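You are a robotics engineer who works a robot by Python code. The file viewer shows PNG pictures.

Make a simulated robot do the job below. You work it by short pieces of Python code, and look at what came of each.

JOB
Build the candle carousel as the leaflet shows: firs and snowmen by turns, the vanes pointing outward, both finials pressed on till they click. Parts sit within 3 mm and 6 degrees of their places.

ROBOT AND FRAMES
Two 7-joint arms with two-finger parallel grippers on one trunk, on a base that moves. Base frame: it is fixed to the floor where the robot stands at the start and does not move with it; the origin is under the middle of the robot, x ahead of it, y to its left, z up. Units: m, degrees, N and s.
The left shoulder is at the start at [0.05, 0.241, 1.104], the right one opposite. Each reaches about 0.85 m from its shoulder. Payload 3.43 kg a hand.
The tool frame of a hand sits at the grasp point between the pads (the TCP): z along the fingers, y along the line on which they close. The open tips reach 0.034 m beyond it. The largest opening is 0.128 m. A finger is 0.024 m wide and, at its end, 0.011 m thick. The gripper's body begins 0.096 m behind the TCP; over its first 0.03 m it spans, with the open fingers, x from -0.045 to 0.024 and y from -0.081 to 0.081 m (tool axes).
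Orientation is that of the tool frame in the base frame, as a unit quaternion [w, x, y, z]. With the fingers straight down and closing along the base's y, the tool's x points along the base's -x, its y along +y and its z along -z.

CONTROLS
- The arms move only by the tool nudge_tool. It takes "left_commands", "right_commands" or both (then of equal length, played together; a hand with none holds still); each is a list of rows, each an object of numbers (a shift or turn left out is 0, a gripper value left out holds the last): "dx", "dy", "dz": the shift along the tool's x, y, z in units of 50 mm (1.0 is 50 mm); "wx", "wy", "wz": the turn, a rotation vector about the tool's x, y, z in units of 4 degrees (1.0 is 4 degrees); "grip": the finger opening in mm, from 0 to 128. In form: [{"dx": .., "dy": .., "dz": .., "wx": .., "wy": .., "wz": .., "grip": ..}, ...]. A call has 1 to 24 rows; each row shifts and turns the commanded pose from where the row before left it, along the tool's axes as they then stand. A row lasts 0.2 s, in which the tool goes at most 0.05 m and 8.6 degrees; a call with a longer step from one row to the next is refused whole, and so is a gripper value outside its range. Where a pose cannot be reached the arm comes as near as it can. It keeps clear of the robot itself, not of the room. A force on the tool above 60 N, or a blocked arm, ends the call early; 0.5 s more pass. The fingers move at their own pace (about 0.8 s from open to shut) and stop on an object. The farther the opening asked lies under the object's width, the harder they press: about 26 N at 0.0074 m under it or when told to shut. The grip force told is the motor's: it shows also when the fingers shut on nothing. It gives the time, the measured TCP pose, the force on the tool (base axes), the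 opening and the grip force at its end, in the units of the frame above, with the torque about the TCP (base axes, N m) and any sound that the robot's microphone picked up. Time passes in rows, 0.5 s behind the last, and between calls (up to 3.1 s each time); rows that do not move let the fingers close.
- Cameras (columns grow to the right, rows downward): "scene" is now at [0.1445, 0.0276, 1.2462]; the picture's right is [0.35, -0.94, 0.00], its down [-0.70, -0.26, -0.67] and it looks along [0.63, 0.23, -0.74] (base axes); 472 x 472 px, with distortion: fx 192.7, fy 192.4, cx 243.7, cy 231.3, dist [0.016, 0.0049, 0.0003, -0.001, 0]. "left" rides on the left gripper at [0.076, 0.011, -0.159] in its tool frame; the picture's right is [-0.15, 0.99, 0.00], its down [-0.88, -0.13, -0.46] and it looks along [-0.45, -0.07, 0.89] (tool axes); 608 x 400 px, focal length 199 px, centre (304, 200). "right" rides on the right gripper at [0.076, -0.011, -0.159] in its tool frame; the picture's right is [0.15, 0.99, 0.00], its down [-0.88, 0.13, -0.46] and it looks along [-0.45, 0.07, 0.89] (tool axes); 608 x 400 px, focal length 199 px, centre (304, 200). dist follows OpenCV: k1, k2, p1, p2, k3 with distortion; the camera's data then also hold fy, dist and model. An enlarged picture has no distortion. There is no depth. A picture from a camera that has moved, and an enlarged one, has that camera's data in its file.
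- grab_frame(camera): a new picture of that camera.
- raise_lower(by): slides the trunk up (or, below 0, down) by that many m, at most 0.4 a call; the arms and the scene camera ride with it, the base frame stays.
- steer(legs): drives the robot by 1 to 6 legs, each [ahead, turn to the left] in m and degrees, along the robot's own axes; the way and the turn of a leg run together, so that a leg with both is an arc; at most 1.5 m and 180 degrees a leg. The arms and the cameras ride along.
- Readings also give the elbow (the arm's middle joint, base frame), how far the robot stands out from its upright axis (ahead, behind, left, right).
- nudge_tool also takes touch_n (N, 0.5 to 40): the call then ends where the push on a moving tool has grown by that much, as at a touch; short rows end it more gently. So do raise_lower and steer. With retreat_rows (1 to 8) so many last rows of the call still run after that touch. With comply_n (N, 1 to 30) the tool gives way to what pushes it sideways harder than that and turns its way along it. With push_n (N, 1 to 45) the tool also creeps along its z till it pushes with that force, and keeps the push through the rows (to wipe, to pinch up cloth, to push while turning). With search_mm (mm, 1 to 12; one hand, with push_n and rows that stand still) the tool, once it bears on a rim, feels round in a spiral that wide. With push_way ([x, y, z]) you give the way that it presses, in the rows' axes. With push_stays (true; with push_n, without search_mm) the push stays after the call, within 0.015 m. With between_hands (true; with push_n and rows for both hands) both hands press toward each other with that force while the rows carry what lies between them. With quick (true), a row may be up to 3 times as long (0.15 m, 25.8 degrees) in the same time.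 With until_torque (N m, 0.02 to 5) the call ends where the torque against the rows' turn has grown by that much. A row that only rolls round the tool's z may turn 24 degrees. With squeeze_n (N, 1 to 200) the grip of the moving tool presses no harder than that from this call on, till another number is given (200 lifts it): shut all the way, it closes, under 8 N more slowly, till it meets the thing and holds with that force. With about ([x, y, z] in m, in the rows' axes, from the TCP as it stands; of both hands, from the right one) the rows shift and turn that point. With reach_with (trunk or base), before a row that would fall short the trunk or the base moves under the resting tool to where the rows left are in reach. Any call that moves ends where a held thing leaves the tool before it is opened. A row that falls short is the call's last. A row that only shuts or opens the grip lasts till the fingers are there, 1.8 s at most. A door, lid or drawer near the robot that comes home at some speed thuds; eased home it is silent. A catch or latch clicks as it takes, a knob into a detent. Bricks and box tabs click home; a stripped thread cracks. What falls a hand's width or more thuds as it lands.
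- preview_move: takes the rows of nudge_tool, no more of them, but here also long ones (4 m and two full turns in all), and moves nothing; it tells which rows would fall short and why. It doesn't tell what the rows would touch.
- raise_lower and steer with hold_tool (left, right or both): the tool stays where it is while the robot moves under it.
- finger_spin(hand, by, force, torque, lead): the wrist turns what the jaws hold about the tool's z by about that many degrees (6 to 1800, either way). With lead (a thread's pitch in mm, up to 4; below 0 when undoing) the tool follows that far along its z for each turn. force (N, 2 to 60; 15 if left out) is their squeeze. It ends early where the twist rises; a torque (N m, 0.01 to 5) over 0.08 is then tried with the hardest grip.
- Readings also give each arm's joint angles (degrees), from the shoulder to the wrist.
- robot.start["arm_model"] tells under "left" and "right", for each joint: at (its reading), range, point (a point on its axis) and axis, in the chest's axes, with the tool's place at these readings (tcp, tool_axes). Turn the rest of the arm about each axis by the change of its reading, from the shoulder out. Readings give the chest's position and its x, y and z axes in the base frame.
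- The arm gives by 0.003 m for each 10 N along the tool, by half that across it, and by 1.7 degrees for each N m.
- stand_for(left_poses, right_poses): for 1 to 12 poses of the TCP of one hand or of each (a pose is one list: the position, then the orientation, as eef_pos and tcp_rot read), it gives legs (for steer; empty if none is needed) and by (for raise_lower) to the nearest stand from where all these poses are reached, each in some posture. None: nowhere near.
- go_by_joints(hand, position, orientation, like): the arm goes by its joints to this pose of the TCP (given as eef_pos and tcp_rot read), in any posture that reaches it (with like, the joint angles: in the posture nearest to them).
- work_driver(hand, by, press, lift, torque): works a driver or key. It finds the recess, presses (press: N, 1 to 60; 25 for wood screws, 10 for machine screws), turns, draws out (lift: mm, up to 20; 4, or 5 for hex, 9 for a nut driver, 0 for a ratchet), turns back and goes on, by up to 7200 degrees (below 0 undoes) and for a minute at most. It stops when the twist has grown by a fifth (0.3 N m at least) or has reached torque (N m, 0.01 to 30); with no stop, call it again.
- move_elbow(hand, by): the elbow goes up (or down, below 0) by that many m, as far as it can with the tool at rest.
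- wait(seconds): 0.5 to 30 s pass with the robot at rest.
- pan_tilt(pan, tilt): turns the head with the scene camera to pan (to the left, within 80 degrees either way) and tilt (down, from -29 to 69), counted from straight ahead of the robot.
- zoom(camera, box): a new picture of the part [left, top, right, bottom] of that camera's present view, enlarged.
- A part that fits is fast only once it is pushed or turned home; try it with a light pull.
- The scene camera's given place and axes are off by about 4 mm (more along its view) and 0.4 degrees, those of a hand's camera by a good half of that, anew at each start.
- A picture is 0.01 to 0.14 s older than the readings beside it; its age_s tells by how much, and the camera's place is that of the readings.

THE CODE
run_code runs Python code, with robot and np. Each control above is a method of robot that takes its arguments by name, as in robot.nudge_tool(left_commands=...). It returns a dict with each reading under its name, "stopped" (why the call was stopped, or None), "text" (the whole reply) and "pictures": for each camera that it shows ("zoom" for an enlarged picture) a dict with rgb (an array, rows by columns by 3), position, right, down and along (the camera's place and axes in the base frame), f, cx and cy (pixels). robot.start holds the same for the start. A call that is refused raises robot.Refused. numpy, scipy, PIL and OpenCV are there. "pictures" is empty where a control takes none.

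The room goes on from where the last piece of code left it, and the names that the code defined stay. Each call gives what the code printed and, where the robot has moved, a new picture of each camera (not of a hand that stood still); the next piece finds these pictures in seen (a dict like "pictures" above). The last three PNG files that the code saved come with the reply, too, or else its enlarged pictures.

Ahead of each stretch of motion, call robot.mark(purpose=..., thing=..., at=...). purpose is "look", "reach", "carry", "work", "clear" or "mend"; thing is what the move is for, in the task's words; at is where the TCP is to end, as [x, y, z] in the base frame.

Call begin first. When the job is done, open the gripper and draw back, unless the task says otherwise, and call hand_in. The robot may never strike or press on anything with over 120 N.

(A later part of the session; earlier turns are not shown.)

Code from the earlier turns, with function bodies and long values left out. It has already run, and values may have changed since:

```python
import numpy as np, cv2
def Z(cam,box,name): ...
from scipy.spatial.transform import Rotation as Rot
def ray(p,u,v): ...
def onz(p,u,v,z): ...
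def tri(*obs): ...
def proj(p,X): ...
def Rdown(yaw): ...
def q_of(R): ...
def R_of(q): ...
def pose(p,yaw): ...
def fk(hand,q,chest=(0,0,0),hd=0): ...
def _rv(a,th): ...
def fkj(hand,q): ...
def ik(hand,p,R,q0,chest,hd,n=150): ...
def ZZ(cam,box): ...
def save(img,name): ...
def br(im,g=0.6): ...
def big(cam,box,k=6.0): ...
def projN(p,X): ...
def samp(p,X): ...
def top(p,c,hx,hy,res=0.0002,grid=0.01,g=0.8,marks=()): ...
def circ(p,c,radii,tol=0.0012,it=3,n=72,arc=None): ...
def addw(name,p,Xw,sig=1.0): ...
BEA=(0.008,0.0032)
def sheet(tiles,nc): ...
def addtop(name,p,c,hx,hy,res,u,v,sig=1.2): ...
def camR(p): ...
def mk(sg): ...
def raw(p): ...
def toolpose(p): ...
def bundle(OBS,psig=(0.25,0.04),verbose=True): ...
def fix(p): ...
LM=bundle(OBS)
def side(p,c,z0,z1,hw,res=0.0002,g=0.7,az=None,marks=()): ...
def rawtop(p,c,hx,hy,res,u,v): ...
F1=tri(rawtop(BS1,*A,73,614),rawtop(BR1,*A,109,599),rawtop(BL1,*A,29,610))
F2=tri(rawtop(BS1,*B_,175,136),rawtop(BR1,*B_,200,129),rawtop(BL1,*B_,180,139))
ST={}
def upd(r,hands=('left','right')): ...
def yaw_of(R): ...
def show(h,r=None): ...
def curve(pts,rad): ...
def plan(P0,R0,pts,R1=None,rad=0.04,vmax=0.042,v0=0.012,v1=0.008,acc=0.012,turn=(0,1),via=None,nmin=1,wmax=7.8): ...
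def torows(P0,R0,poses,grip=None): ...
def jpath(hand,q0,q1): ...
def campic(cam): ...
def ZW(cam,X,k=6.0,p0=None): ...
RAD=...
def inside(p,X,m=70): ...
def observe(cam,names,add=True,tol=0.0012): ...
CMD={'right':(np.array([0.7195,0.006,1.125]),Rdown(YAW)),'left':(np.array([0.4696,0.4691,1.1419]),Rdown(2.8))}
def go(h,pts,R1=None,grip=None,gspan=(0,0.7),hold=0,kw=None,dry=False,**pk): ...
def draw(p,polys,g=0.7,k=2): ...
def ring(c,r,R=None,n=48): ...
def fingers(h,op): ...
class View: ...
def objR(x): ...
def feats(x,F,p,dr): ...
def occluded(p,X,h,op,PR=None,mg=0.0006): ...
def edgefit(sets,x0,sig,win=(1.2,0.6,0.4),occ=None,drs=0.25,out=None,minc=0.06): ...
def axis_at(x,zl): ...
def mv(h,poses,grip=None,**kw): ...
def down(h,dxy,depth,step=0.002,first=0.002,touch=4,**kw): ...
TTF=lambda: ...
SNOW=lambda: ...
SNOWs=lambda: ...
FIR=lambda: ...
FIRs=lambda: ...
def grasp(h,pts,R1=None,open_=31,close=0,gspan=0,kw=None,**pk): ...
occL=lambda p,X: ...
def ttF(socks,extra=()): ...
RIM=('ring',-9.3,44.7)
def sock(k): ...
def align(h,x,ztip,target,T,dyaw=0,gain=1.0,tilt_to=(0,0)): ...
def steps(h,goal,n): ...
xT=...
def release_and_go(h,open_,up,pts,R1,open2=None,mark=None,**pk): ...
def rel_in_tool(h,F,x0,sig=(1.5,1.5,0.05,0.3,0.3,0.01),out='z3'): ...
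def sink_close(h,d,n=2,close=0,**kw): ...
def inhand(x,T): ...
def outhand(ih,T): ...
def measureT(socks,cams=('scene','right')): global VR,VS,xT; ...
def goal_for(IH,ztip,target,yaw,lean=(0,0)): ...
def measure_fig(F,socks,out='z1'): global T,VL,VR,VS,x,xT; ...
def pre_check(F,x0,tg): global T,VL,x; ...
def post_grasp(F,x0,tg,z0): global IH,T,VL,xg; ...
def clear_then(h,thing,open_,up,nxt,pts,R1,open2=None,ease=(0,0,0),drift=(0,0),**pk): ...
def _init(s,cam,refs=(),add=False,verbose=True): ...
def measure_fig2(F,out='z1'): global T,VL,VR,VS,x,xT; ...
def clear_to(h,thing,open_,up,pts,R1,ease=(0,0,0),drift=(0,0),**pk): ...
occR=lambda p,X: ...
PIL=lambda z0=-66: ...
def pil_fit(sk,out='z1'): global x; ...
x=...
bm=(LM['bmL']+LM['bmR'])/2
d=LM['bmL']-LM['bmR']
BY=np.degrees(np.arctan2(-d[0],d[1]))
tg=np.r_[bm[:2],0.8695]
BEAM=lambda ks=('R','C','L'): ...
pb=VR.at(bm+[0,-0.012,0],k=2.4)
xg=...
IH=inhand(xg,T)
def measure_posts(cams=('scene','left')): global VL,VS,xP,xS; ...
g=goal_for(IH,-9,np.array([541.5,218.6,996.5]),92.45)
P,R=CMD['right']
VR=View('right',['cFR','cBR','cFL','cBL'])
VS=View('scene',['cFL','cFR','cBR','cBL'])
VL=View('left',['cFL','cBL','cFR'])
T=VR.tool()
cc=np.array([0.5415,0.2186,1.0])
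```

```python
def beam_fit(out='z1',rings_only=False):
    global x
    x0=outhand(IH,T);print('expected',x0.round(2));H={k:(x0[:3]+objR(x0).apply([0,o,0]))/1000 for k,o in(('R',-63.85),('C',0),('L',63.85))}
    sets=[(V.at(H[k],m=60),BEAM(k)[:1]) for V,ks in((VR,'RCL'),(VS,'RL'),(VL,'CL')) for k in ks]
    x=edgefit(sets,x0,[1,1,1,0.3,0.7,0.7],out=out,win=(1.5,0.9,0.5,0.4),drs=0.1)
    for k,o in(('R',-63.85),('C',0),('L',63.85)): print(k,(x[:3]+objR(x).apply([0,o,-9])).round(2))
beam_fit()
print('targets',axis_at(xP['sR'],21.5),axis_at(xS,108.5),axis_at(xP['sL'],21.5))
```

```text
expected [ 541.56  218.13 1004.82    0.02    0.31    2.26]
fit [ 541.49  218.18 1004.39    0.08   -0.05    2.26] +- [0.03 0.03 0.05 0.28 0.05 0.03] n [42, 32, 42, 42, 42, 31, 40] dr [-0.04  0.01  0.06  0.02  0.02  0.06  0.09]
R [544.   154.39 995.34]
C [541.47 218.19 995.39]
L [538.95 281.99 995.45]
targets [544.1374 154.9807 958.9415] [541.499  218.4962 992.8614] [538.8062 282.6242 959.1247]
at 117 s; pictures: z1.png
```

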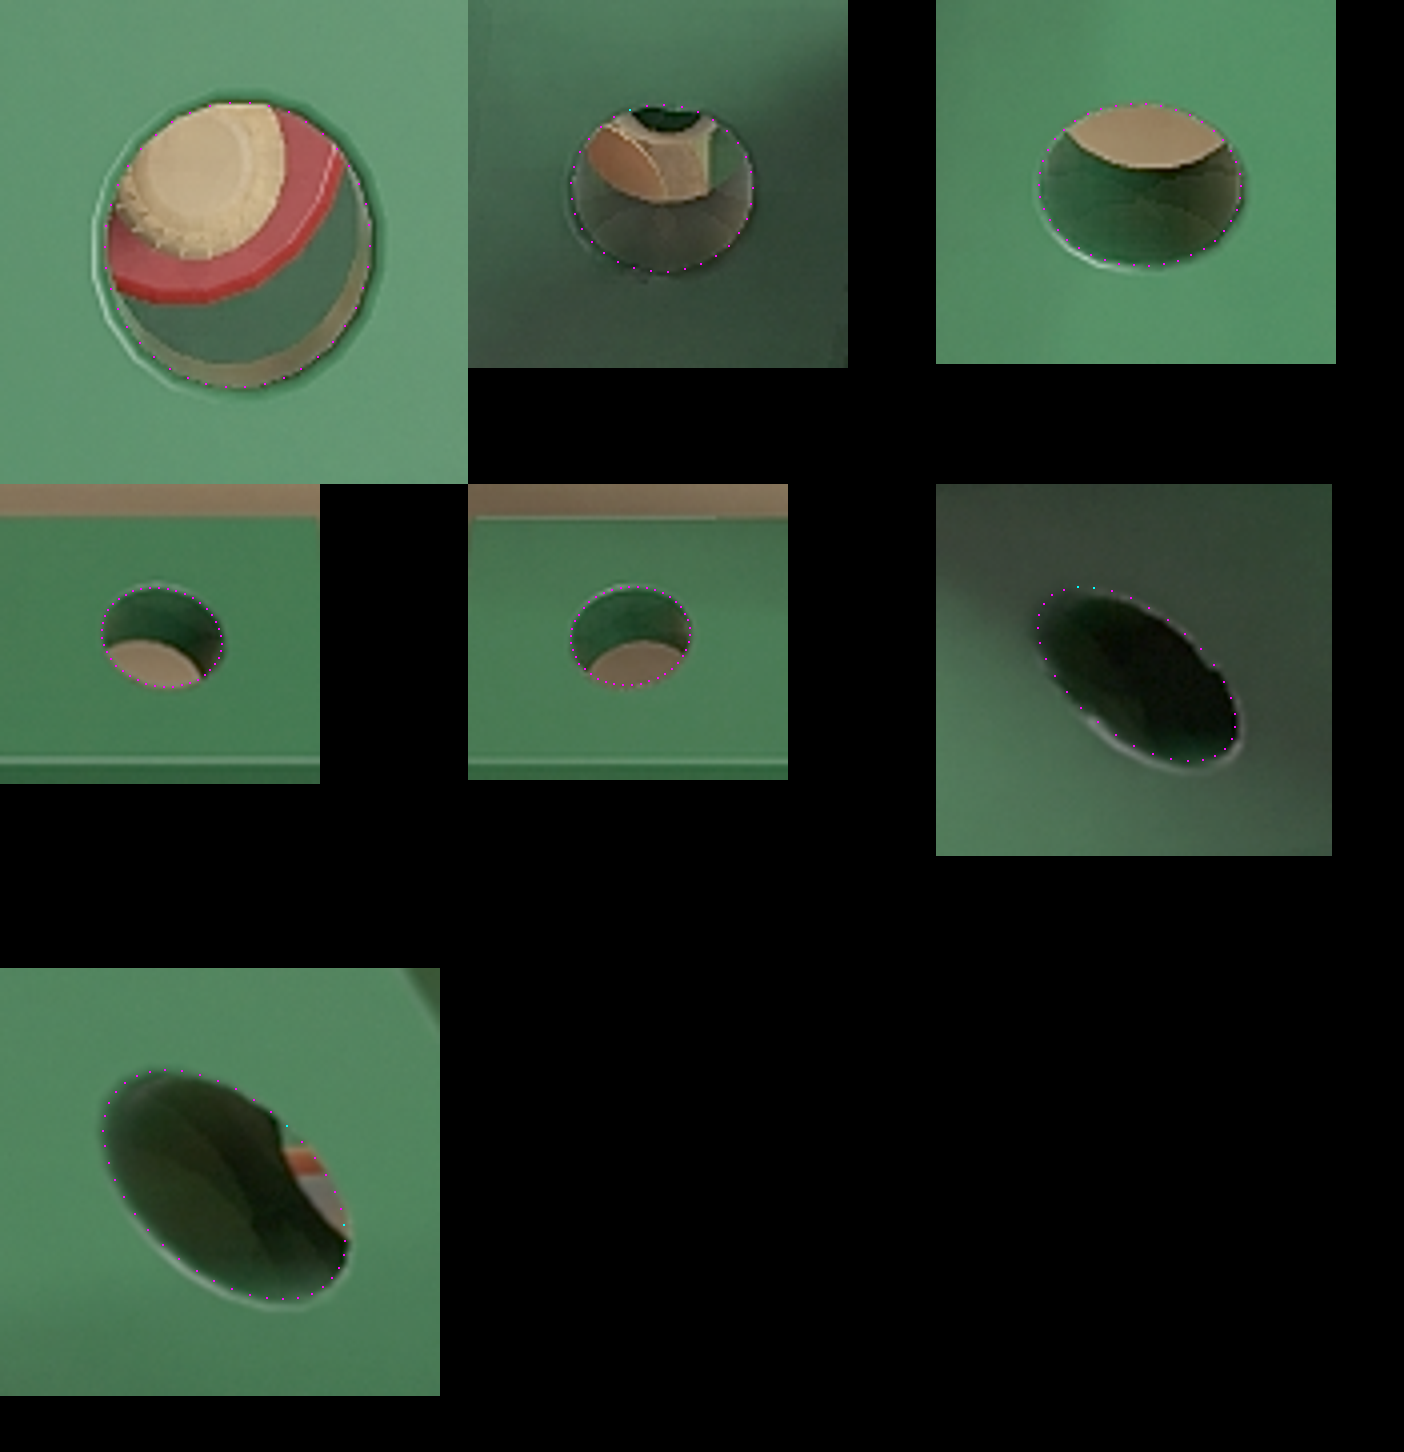

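```python
IH=inhand(x,T)
P,R=CMD['right'];R=Rot.from_euler('z',0.12,degrees=True)*R;P=P+[0,0.0003,0]
zs=[1,2.5,4.5,7,11,15.5,20,24.5,29,32,34]
r=mv('right',[(P-[0,0,z/1000],R) for z in zs],touch_n=5)
if r['stopped']: CMD['right']=(np.r_[P[:2],CMD['right'][0][2]],R)
VR=View('right',['cFR','cBR','cBL']);VS=View('scene',['cFL','cFR','cBR','cBL'],verbose=False);VL=View('left',['cFL','cBL','cFR'],verbose=False);T=VR.tool();print('tool',T[0]*1000,'-cmd',(T[0]-CMD['right'][0])*1000)
def beam_fit(out='z1',use=(('right','RL'),('scene','RL'),('left','L'))):
    global x
    VV={'right':VR,'scene':VS,'left':VL}
    x0=outhand(IH,T);print('expected',x0.round(2));H={k:(x0[:3]+objR(x0).apply([0,o,0]))/1000 for k,o in(('R',-63.85),('C',0),('L',63.85))}
    sets=[(VV[c].at(H[k],m=60),BEAM(k)[:1]) for c,ks in use for k in ks]
    x=edgefit(sets,x0,[.6,.6,.6,0.3,0.7,0.5],out=out,win=(0.8,0.5,0.4),drs=0.1)
    for k,o in(('R',-63.85),('C',0),('L',63.85)): print(k,(x[:3]+objR(x).apply([0,o,-9])).round(2))
beam_fit()
```

```text
right P [542.14 218.56 992.89] yaw 92.37 lean(deg) [ 0.03 -0.  ] read [0.5398, 0.2173, 0.9919] F [-0.2, -0.2, 0.0] T [0.0, 0.01, -0.01] open 0.0236 gf 26.0 q [ 94.  19. -87. 112.  95. -93.   4.] stop None t 120.0 []
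   cmd [541.28 217.79 993.62]
right resect [-0.92 -0.69  0.28  0.03  0.04  0.09] n 3 res px 0.26
tool [541.1056 217.7613 993.1204] -cmd [-0.175  -0.0309 -0.4978]
expected [541.23 218.81 970.57   0.13  -0.06   2.31]
fit [541.12 218.82 970.54   0.15  -0.11   2.35] +- [0.03 0.03 0.09 0.29 0.08 0.03] n [42, 41, 39, 41, 42] dr [-0.03  0.05  0.01  0.03  0.08]
R [543.71 155.04 961.41]
C [541.09 218.84 961.54]
L [538.48 282.64 961.68]
at 120 s; pictures: scene, right, z1.png
```

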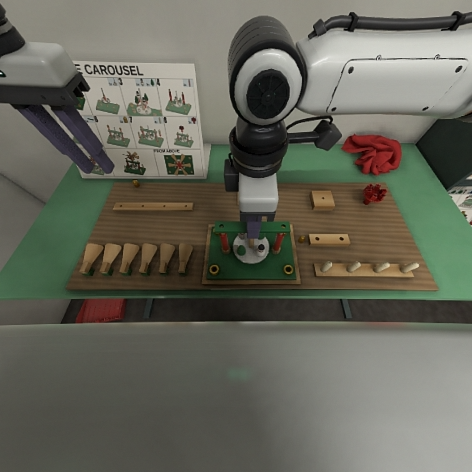

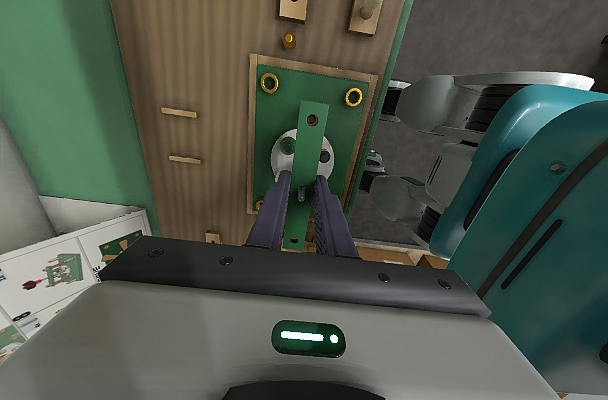

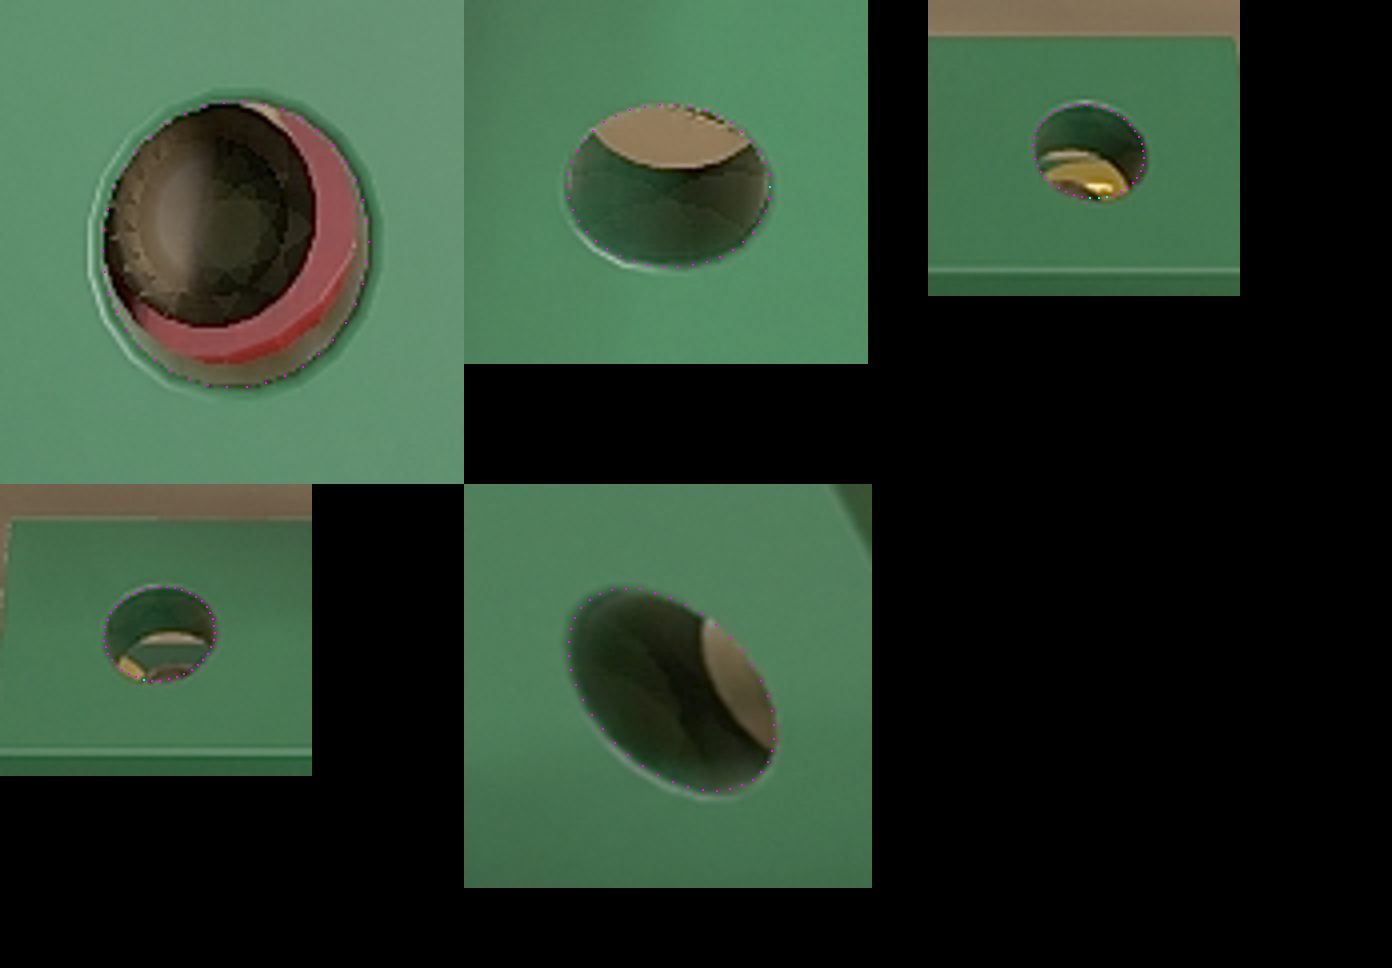

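```python
z0=CMD['right'][0][2]
r=down('right',(0.0003,0),0.028,step=0.0018,first=0.001,touch=6)
print('sank',(z0-CMD['right'][0][2])*1000)
VR=View('right',['cFR','cBR','cBL']);VS=View('scene',['cFL','cFR','cBR','cBL'],verbose=False);VL=View('left',['cFL','cBL','cFR'],verbose=False);T=VR.tool();print('tool',T[0]*1000,'-cmd',(T[0]-CMD['right'][0])*1000)
print(outhand(IH,T))
cc=np.array([0.5415,0.2186,0.94])
save(sheet([VR.at(cc,k=2.4)['rgb'],VS.at(cc,k=4)['rgb'],VL.at(cc+[0,0.05,0],k=5)['rgb']],2),'z1')
```

```text
right P [540.94 218.68 968.39] yaw 92.33 lean(deg) [0.04 0.07] read [0.5422, 0.2177, 0.9674] F [0.2, -0.4, 5.4] T [-0.06, -0.02, 0.01] open 0.0236 gf 26.5 q [ 92.  19. -89. 112.  92. -91.   4.] stop None t 123.4 []
   cmd [541.58 217.79 965.62]
sank 28.000000000000025
   right cFR dropped 0.07 [10.4513  7.3301]
right resect [ 0.38 -1.11 -0.12  0.08 -0.01 -0.  ] n 2 res px 0.05
tool [541.3945 217.3549 968.1549] -cmd [-0.1862 -0.4374  2.5367]
[541.56   218.4176 945.6028   0.0143  -0.0997   2.3199]
at 123 s; pictures: scene, right, z1.png
```

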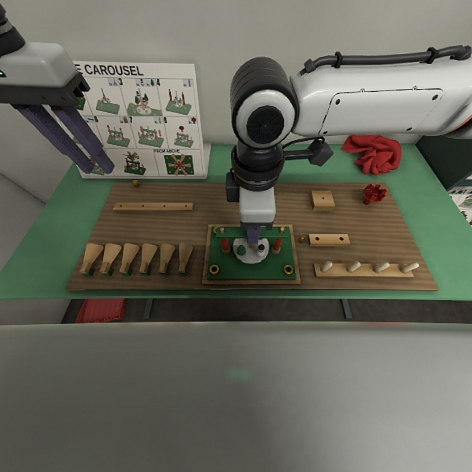

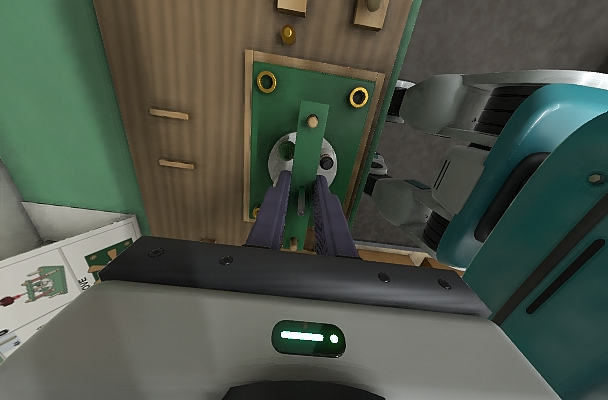

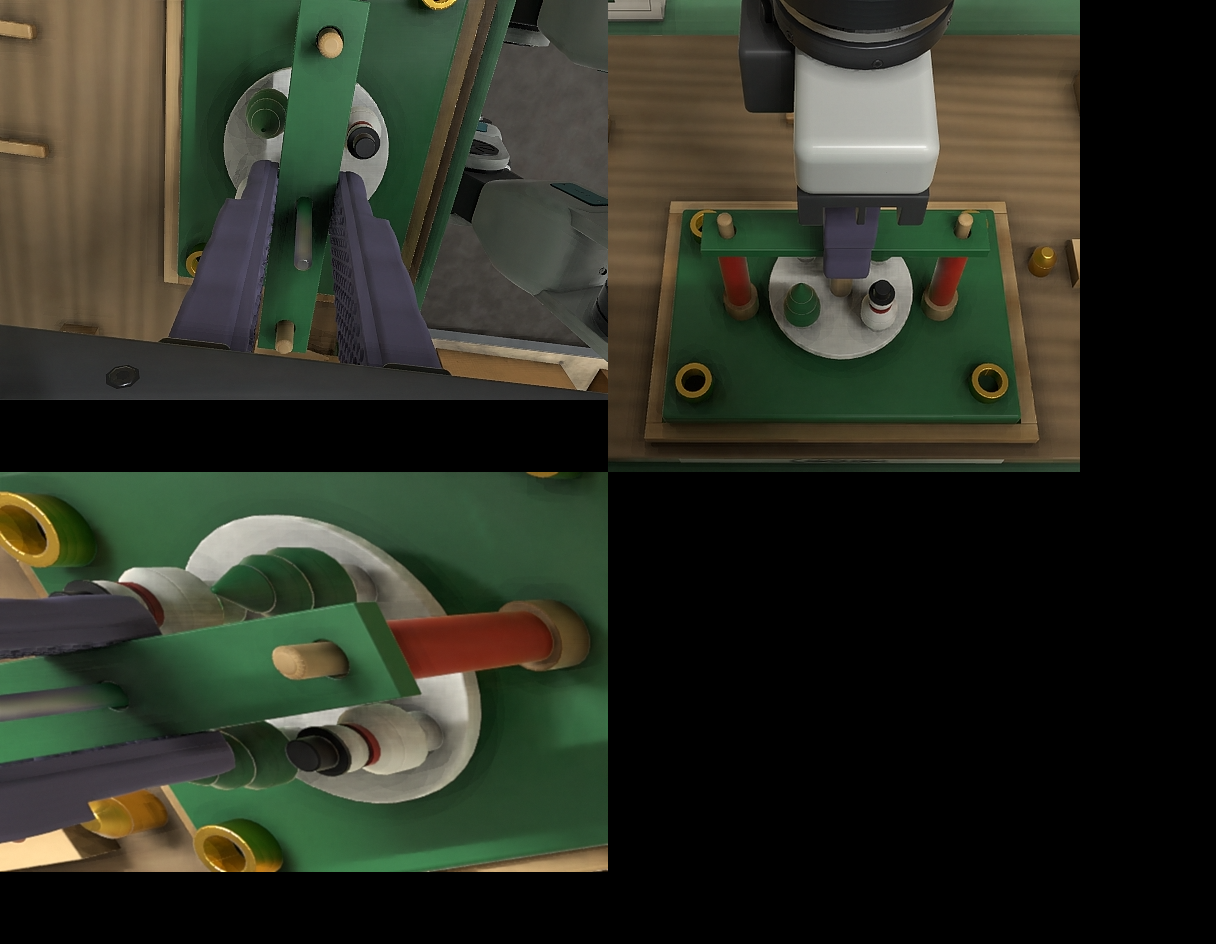

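```python
# finial: local z=0 at its foot
FIN=lambda:[('cyl',1.5,14,7.8),('ring',22,3.6),('ring',0.5,7.7,None,(-80,80))]
c1=np.r_[F1[0][:2],0.843]
xF1=edgefit([(VR.at(c1),FIN()),(VS.at(c1),FIN())],[F1[0][0]*1000,F1[0][1]*1000,832,0,0,0],[1.5,1.5,1,0.05,0.05,0.01],out='z1',win=(1.8,1.2,0.6,0.4),drs=0.4)
save(np.hstack([top(V.at(c1,k=4),(0.581,0.081,0.843),0.04,0.04,res=0.0002) for V in(VR,VS)]),'z2')
c2=np.r_[F2[0][:2],0.843]
xF2=edgefit([(VL.at(c2),FIN()),(VS.at(c2),FIN())],[F2[0][0]*1000,F2[0][1]*1000,832,0,0,0],[1.5,1.5,1,0.05,0.05,0.01],out='z3',win=(1.8,1.2,0.6,0.4),drs=0.4)
```

```text
fit [583.38  80.6  831.65   0.    -0.01   0.  ] +- [0.06 0.09 0.35 0.05 0.05 0.01] n [90, 91] dr [0.06 0.35 0.28 0.05 0.34 0.3 ]
fit [765.07 596.84 832.58   0.    -0.    -0.  ] +- [0.7  0.6  0.74 0.05 0.05 0.01] n [4, 92] dr [ 0.02  0.01 -0.01 -0.02  0.45  0.24]
at 123 s; pictures: z1.png, z2.png, z3.png
```

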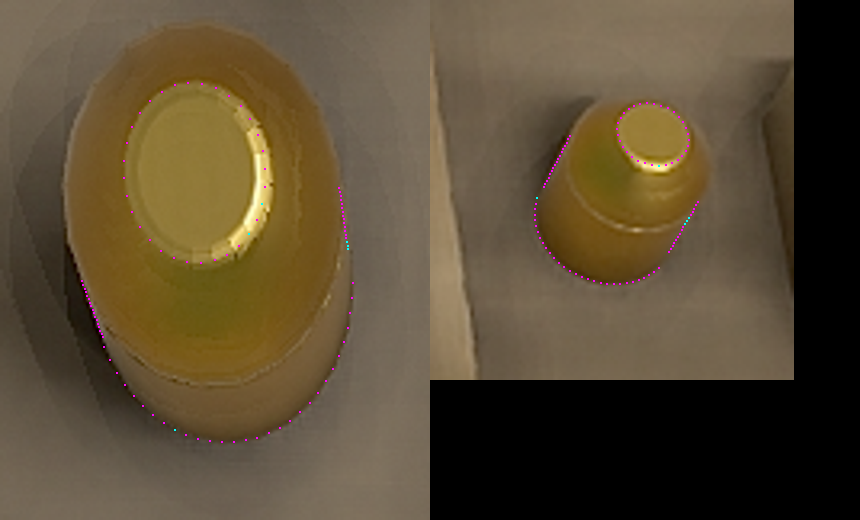

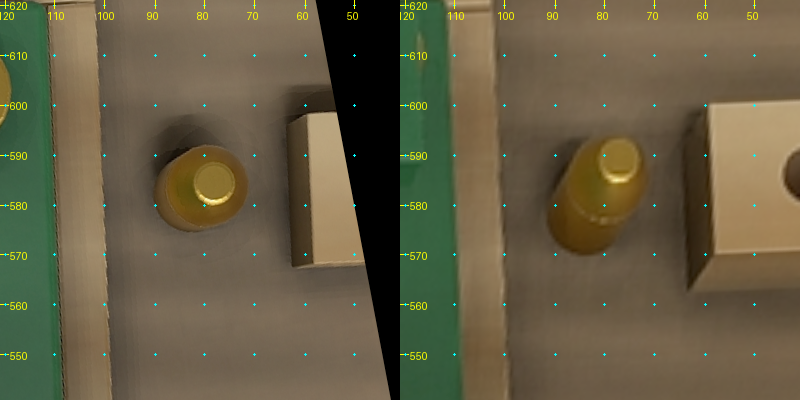

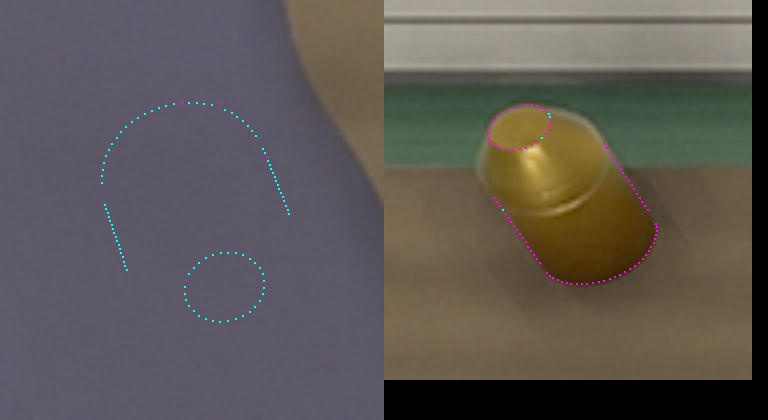

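```python
FZ=0.8700
tg=np.r_[xF1[:2]/1000,FZ]
r=clear_then('right','cross beam',32,0.045,'finial',[(0.545,0.165,1.012),tg+[0,0,0.12],tg+[0,0,0.012]],Rdown(92.3),open2=30,ease=(0,0,0.002),rad=[0.02,0.03,0.05],v0=0.008,acc=0.008,v1=0.005)
FIN=lambda:[('cyl',1.5,14,7.9),('ring',22,3.9),('ring',0.5,7.95,None,(-80,80))]
VR=View('right',['cFR','cBR']);T=VR.tool();print('tool',T[0]*1000,'-cmd',(T[0]-CMD['right'][0])*1000)
x=edgefit([(VR.at(c1,m=150),FIN())],xF1,[2,2,0.05,0.05,0.05,0.01],out='z1',occ=occR,win=(2,1.2,0.6,0.4));print(inhand(x,T)[0])
```

```text
right P [539.79 217.93 968.2 ] yaw 92.35 lean(deg) [ 0.11 -0.05] read [0.5415, 0.2166, 0.9672] F [0.7, 0.9, -0.6] T [0.01, -0.01, -0.05] open 0.0323 gf 0.1 q [ 92.  19. -89. 113.  92. -91.   4.] stop None t 124.3 []
   cmd [541.58 217.79 967.62]
right P [584.03  79.64 881.01] yaw 92.49 lean(deg) [0.37 0.07] read [0.5837, 0.0789, 0.8803] F [-0.3, 0.4, 0.2] T [0.02, -0.02, 0.04] open 0.0306 gf 0.1 q [ 81.  44. -94. 117.  79. -84. -16.] stop None t 127.0 []
   cmd [583.38  80.6  882.  ]
right resect [-0.62 -0.4   0.24 -0.    0.06  0.05] n 2 res px 0.22
tool [583.2365  79.214  881.2468] -cmd [-0.1482 -1.3898 -0.7532]
fit [583.5   80.5  831.65  -0.01  -0.01  -0.  ] +- [0.03 0.07 0.05 0.05 0.05 0.01] n [100] dr [ 0.04  0.29 -0.02]
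[-1.233  -0.0596 49.6004]
at 127 s; pictures: scene, right, z1.png
```

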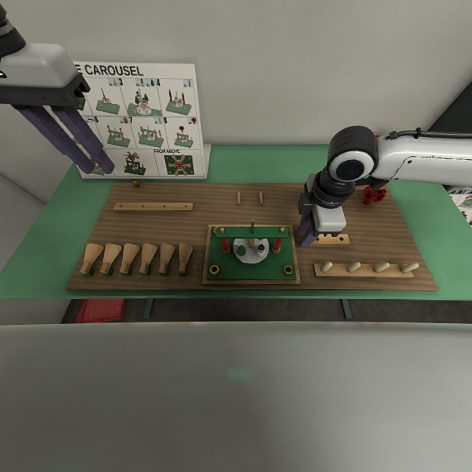

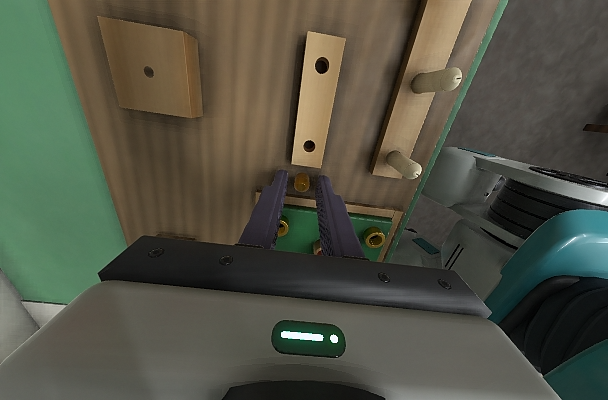

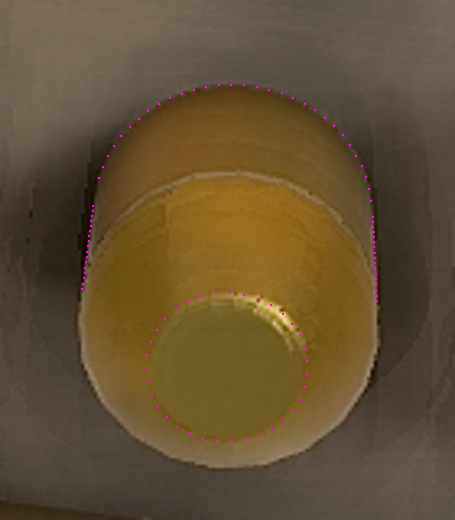

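```python
r=sink_close('right',(0.0001,0.0008,-0.0113))
VR=View('right',['cFR','cBR']);T=VR.tool();print('tool',T[0]*1000,'-cmd',(T[0]-CMD['right'][0])*1000)
xg=edgefit([(VR.at(c1,m=150),FIN())],x,[1,1,0.1,2,1,0.01],out='z1',occ=occR,win=(1.5,1,0.6,0.4));IH=inhand(xg,T);print(IH[0])
TEN=lambda:[('cyl',10,19.5,4.0),('cyl',-66,-25,7.9)]
def measure_tenons(ks=('sL','sR'),V2=None):
    global VS,VL
    VS=View('scene',['cFL','cFR','cBR','cBL'],verbose=False)
    V2=V2 or View('left',['cFL','cBL','cFR'],verbose=False)
    for k in ks:
        c1=np.r_[LM[k][:2],0.93];ten=lambda:[('cyl',10,19.5,4.0),('ring',20.3,4.0,None,(100,260))]
        xP[k]=edgefit([(VS.at(c1,m=200),ten()+[('cyl',-66,-25,7.9)]),(V2.at(c1+[0,0,0.02],m=150),ten())],xP[k],[1,1,0.3,0.5,0.5,0.01],out={'sL':'z2','sR':'z3'}[k],win=(1.5,1,0.5))
        print(k,'tenon top',axis_at(xP[k],21.5))
measure_tenons()
```

```text
right P [582.73  80.55 869.69] yaw 92.42 lean(deg) [0.23 0.03] read [0.5835, 0.0805, 0.8702] F [0.9, 0.5, -0.1] T [0.0, -0.03, 0.02] open 0.0144 gf 26.0 q [ 80.  44. -95. 116.  78. -82. -16.] stop None t 128.4 []
   cmd [583.48  81.4  870.7 ]
   right cBR dropped 0.24 [10.9743  6.7643]
right resect [ 0.16  0.48  0.24 -0.03 -0.01  0.01] n 1 res px 0.05
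  few refs right 1
tool [582.9068  81.1154 869.9628] -cmd [-0.578  -0.2884 -0.7372]
fit [583.19  80.61 831.65   0.1   -0.03  -0.  ] +- [0.09 0.21 0.1  0.29 0.54 0.01] n [62] dr [0.02 0.11 0.07]
[ 0.5482 -0.1126 38.3129]
fit [538.91 282.62 938.05  -0.01  -0.13  -0.  ] +- [0.12 0.06 0.2  0.43 0.14 0.01] n [155, 40] dr [-0.06 -0.04  0.17  0.07  0.2 ]
sL tenon top [538.9033 282.5679 959.5534]
fit [544.3  154.86 937.75   0.03  -0.17  -0.  ] +- [0.12 0.07 0.21 0.42 0.16 0.01] n [154, 35] dr [-0.04 -0.06  0.18  0.08  0.19]
sR tenon top [544.3111 154.7995 959.2505]
at 128 s; pictures: scene, right, z1.png, z2.png, z3.png
```

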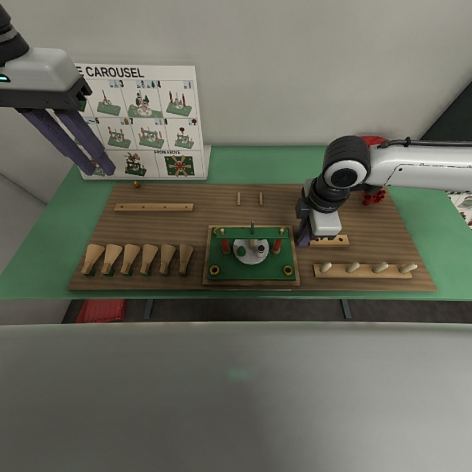

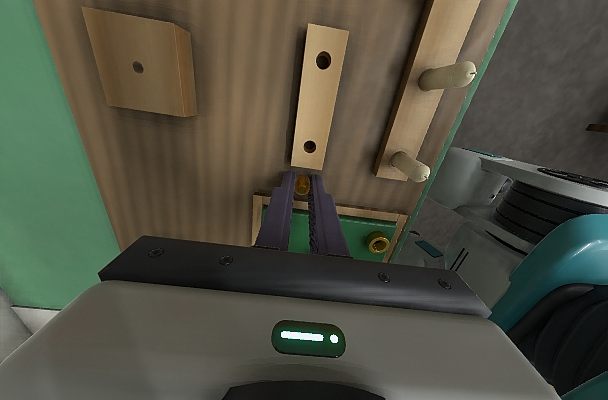

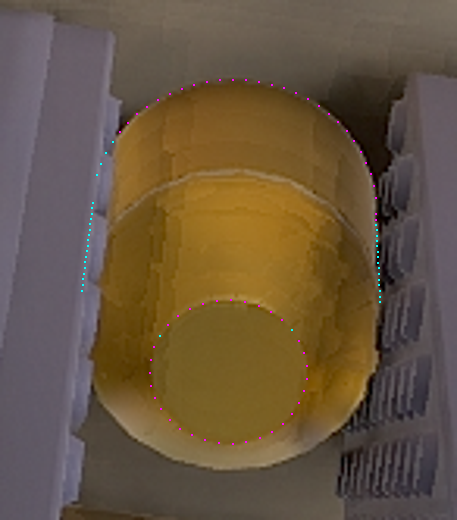

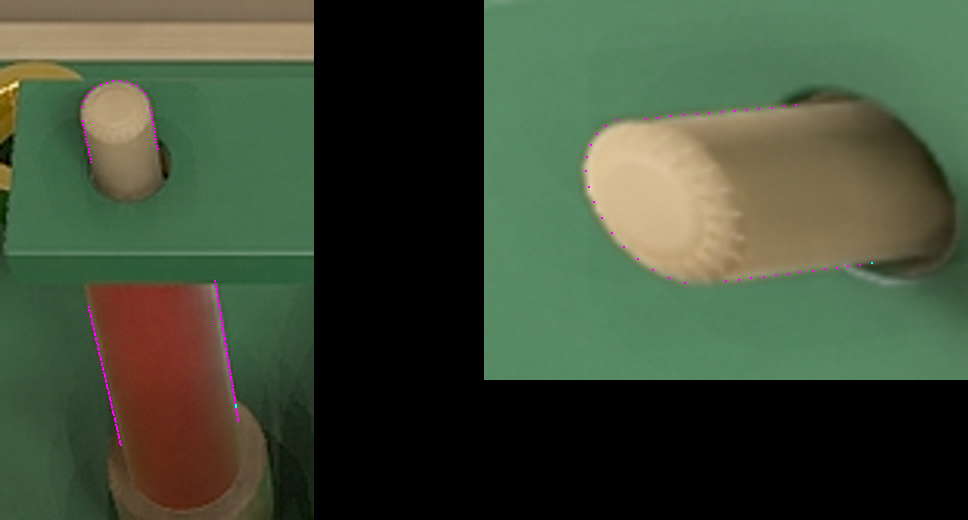

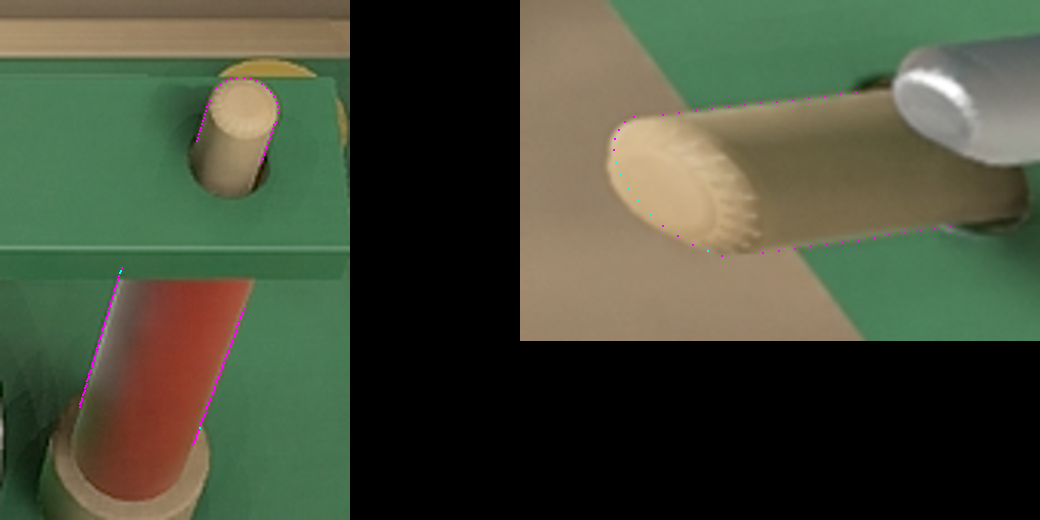

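```python
TR=axis_at(xP['sR'],21.5)
g=goal_for(IH,0,TR+[0.2,0.3,2.8],92.3);print(g[0])
robot.mark(purpose='carry',thing='finial',at=[float(v) for v in g[0]-[0,0,0.016]])
P,R=CMD['right']
r=go('right',[P+[0,0,0.15],np.r_[g[0][:2],1.02],g[0]],g[1],rad=[0.05,0.016],turn=(0.2,0.8),v0=0.006,acc=0.008,vmax=0.036,v1=0.004,hold=1)
VR=View('right',['cFR','cBR','cFL']);VS=View('scene',['cFL','cFR','cBL'],verbose=False);VL=View('left',['cFL','cBL','cFR'],verbose=False);T=VR.tool();print('tool',T[0]*1000,'-cmd',(T[0]-CMD['right'][0])*1000)
x0=outhand(IH,T);print(x0);c1=x0[:3]/1000+[0,0,0.008]
x=edgefit([(VR.at(c1,m=150),FIN()),(VL.at(c1,m=100),FIN())],x0,[0.7,0.7,0.5,0.5,1,0.01],out='z1',occ=occR,win=(1.2,0.8,0.5,0.4));print(TR)
save(sheet([V.at(c1,m=100)['rgb'] for V in(VR,VL,VS)],2),'z2')
```

```text
[0.5442 0.1556 1.0004]
right P [ 544.29  155.87 1000.17] yaw 92.46 lean(deg) [ 0.16 -0.07] read [0.544, 0.1548, 0.9997] F [0.4, -0.5, -0.6] T [0.01, 0.03, -0.02] open 0.0144 gf 25.9 q [ 94.  31. -85. 120.  96. -94.  -0.] stop None t 130.8 []
   cmd [ 544.16  155.62 1000.36] cam-cmd [ 0.14  0.25 -0.19] read-cmd [-0.16 -0.82 -0.66] rows 11
   right cFL dropped 0.19 [10.8724  7.2041]
right resect [-0.19 -0.3   0.31  0.02  0.02  0.01] n 2 res px 0.14
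tool [ 544.0477  155.5156 1000.4595] -cmd [-0.1085 -0.1033  0.0972]
[544.278  154.9153 962.1479   0.1885   0.1224   0.0542]
fit [544.3  155.07 961.53   0.05   0.43   0.05] +- [0.07 0.2  0.17 0.24 0.57 0.01] n [63, 27] dr [0.08 0.12 0.11 0.   0.   0.1 ]
[544.3111 154.7995 959.2505]
at 131 s; pictures: scene, right, z1.png, z2.png
```

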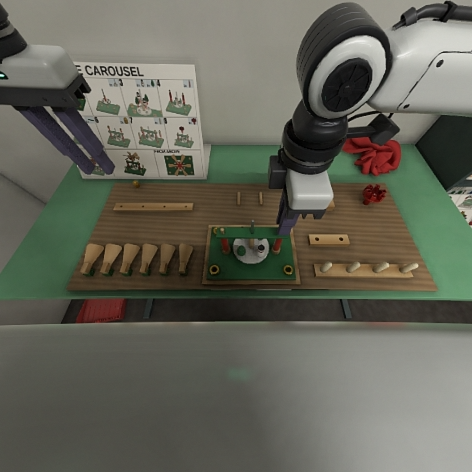

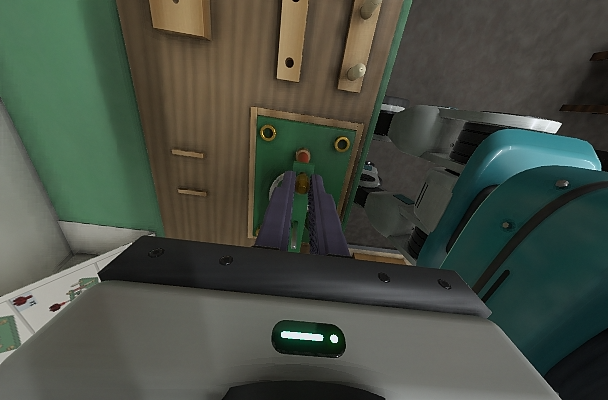

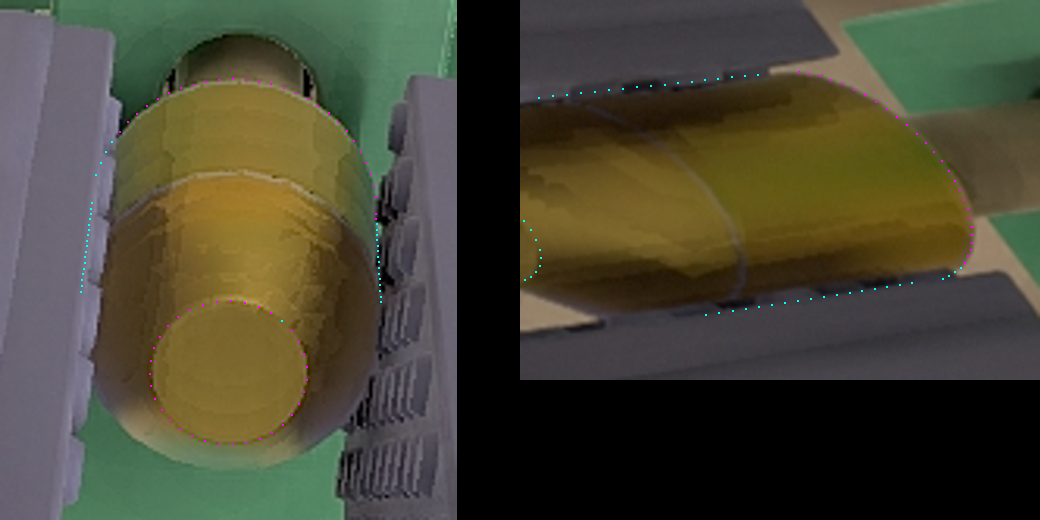

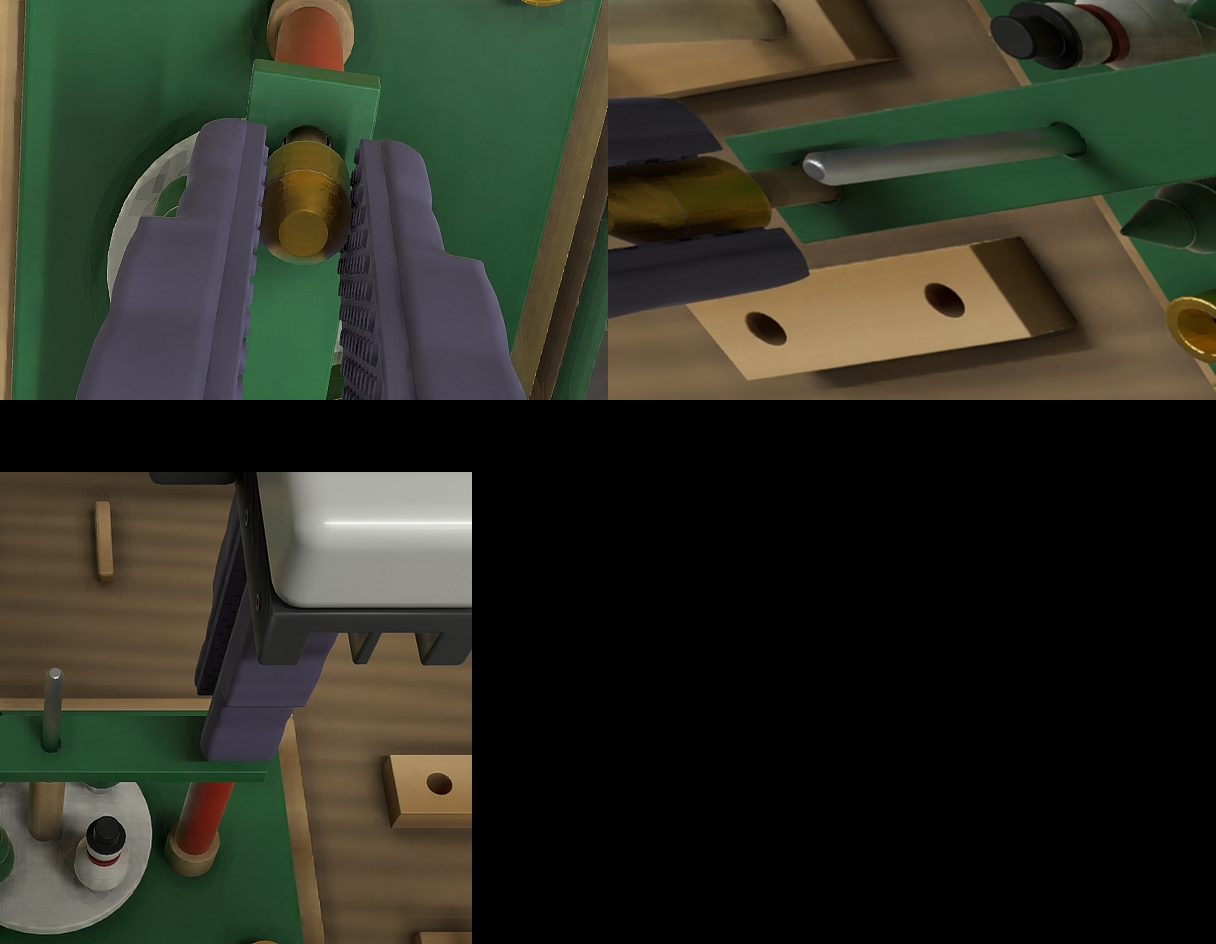

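```python
IH=inhand(x,T)
z0=CMD['right'][0][2]
r=down('right',(0.0,-0.0002),0.019,step=0.0015,first=0.0008,touch=7)
print('sank',(z0-CMD['right'][0][2])*1000);print(r['text'][-400:])
def fin_state(h='right',out='z1'):
    global VR,VL,T,x
    VR=View('right',['cFR','cBR','cFL'],verbose=False);VL=View('left',['cFL','cBL','cFR'],verbose=False);T=(VR if h=='right' else VL).tool();print('tool',T[0]*1000,'-cmd',(T[0]-CMD[h][0])*1000)
    x0=outhand(IH,T);print('expected',x0);c1=x0[:3]/1000+[0,0,0.008]
    x=edgefit([(VR.at(c1,m=150),FIN()),(VL.at(c1,m=150),FIN())],x0,[0.7,0.7,1.5,1,2,0.01],out=out,occ=lambda p,X:occluded(p,X,h,ST['r'][h+'_opening'],PR=T),win=(1.5,1,0.5,0.4))
    save(sheet([V.at(c1,m=150)['rgb'] for V in(VR,VL)],2),'z2')
fin_state()
```

```text
right P [542.99 154.97 985.96] yaw 92.37 lean(deg) [ 0.19 -0.07] read [0.5444, 0.1547, 0.9855] F [1.1, -0.6, 0.3] T [0.0, 0.0, -0.01] open 0.0144 gf 26.2 q [ 94.  31. -88. 120.  95. -92.  -0.] stop stopped in row 14 (right hand): the force on the tool changed by as much as was asked; the commanded pose now lies on the row's line, as far along as the tool got t 134.2 []
   cmd [543.7  154.84 985.73]
sank 14.6322552348912
y, heading: [0.1913, 0.2192, 2.6]
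stands out: [0.491, 0.28, 0.551, 0.44]
chest position: [0.1913, 0.223, 1.1887]
chest axes: [[0.9989, 0.0459, 0.0001], [-0.0459, 0.9989, 0.0], [-0.0001, 0.0, 1.0]]
head pan, tilt: [-0.1, 60.0]
heard: snap
stopped in row 14 (right hand): the force on the tool changed by as much as was asked; the commanded pose now lies on the row's line, as far along as the tool got
tool [543.7951 154.9784 985.3852] -cmd [-0.3611 -0.4405 -0.3449]
expected [544.1157 154.5436 946.4547  -0.0481   0.4171  -0.0162]
fit [544.06 154.8  946.15   0.11  -0.22  -0.02] +- [0.1  0.2  0.06 0.28 0.55 0.01] n [63, 50] dr [0.11 0.06 0.12 0.   0.07 0.37]
at 134 s; pictures: scene, right, z1.png, z2.png
```

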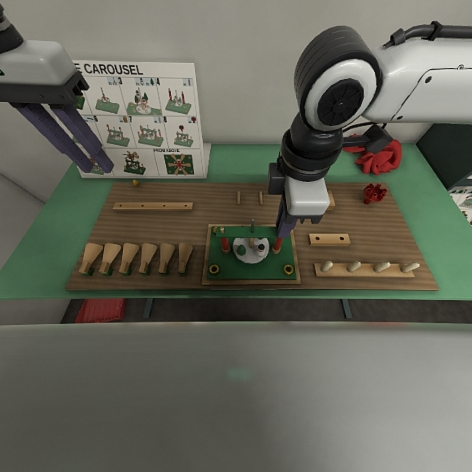

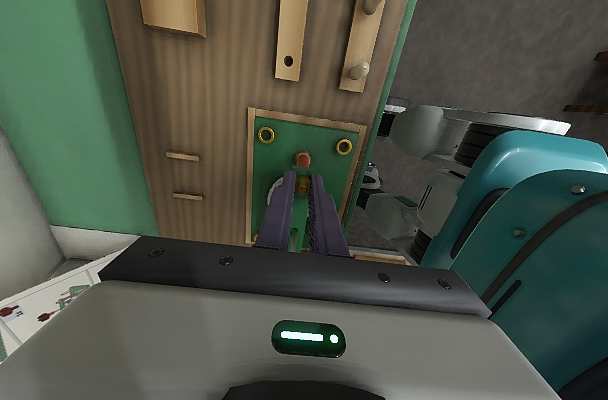

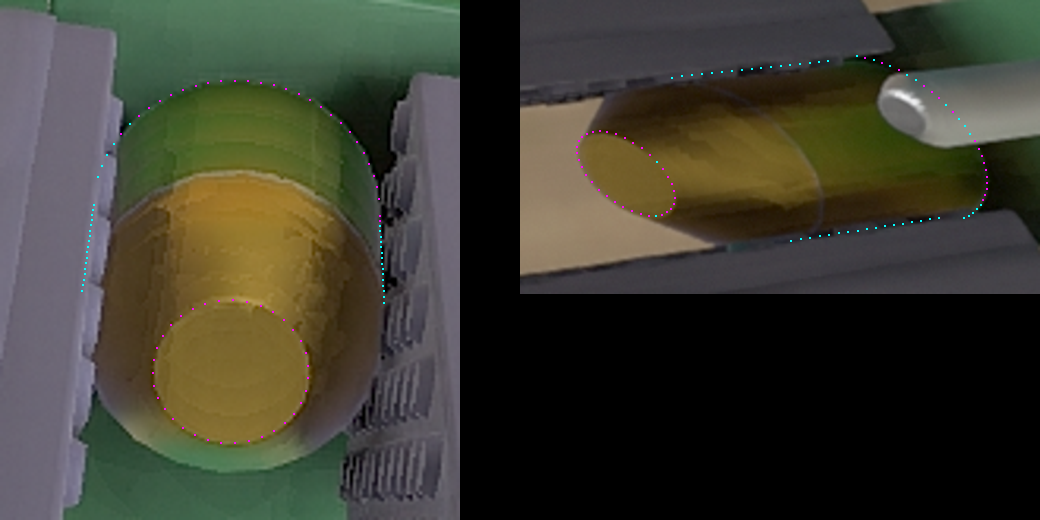

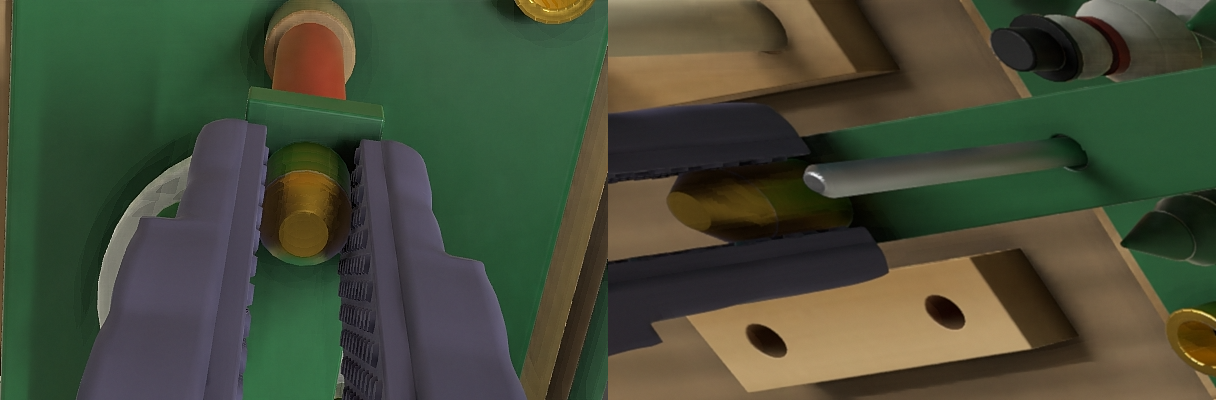

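```python
def show(h,r=None):
    r=r or ST['r'];P,R=ST[h];z=R.apply([0,0,1])
    print(h,'P',(P*1000).round(2),'yaw %.2f lean %s'%(yaw_of(R),np.degrees(z[:2]).round(2)),'read',r[h+'_eef_pos'],'F',r[h+'_force'],r.get(h+'_mean force',''),'T',r[h+'_torque'],'open',r[h+'_opening'],'gf',r[h+'_finger_force'],'q',np.round(r[h+'_joint angles']),'stop',r['stopped'],'t',r['time_s'],[l for l in r['text'].split('\n') if 'heard' in l.lower()])
P,R=CMD['right'];PF=P.copy()
robot.mark(purpose='work',thing='finial',at=[float(v) for v in P])
r=mv('right',[P-[0,0,0.002],P-[0,0,0.0042],P-[0,0,0.0042]])
r=mv('right',[P-[0,0,0.001],P+[0,0,0.0008],P+[0,0,0.0016],P+[0,0,0.0016],P+[0,0,0.0016]])
fin_state()
VS=View('scene',['cFL','cFR','cBL'],verbose=False)
save(np.hstack([side(V.at(LM['sR'],m=150),LM['sR'],0.835,0.885,0.016,res=0.0001) for V in(VR,VS)]),'z3')
```

```text
right P [542.94 155.17 985.89] yaw 92.37 lean [ 0.28 -0.11] read [0.5443, 0.1548, 0.9855] F [-0.4, -0.4, 9.8]  T [-0.05, 0.05, -0.04] open 0.0144 gf 25.5 q [ 94.  31. -88. 120.  95. -92.  -0.] stop None t 134.8 []
   cmd [544.16 155.42 981.53]
right P [543.89 155.41 987.67] yaw 92.45 lean [ 0.27 -0.05] read [0.5444, 0.155, 0.9869] F [0.2, 0.1, -0.8] [0.15, 0.22, -0.37] T [-0.02, 0.0, -0.01] open 0.0144 gf 26.1 q [ 94.  31. -87. 120.  95. -92.  -0.] stop None t 135.9 []
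   cmd [544.16 155.42 987.33]
tool [543.6974 155.5274 987.3504] -cmd [-0.4588  0.1085  0.0204]
expected [544.0238 155.1117 948.4198  -0.0562   0.3894   0.0412]
fit [544.02 155.38 948.19  -0.03  -0.3    0.04] +- [0.09 0.2  0.06 0.28 0.55 0.01] n [62, 51] dr [0.07 0.06 0.15 0.   0.09 0.32]
at 136 s; pictures: scene, z1.png, z2.png, z3.png
```

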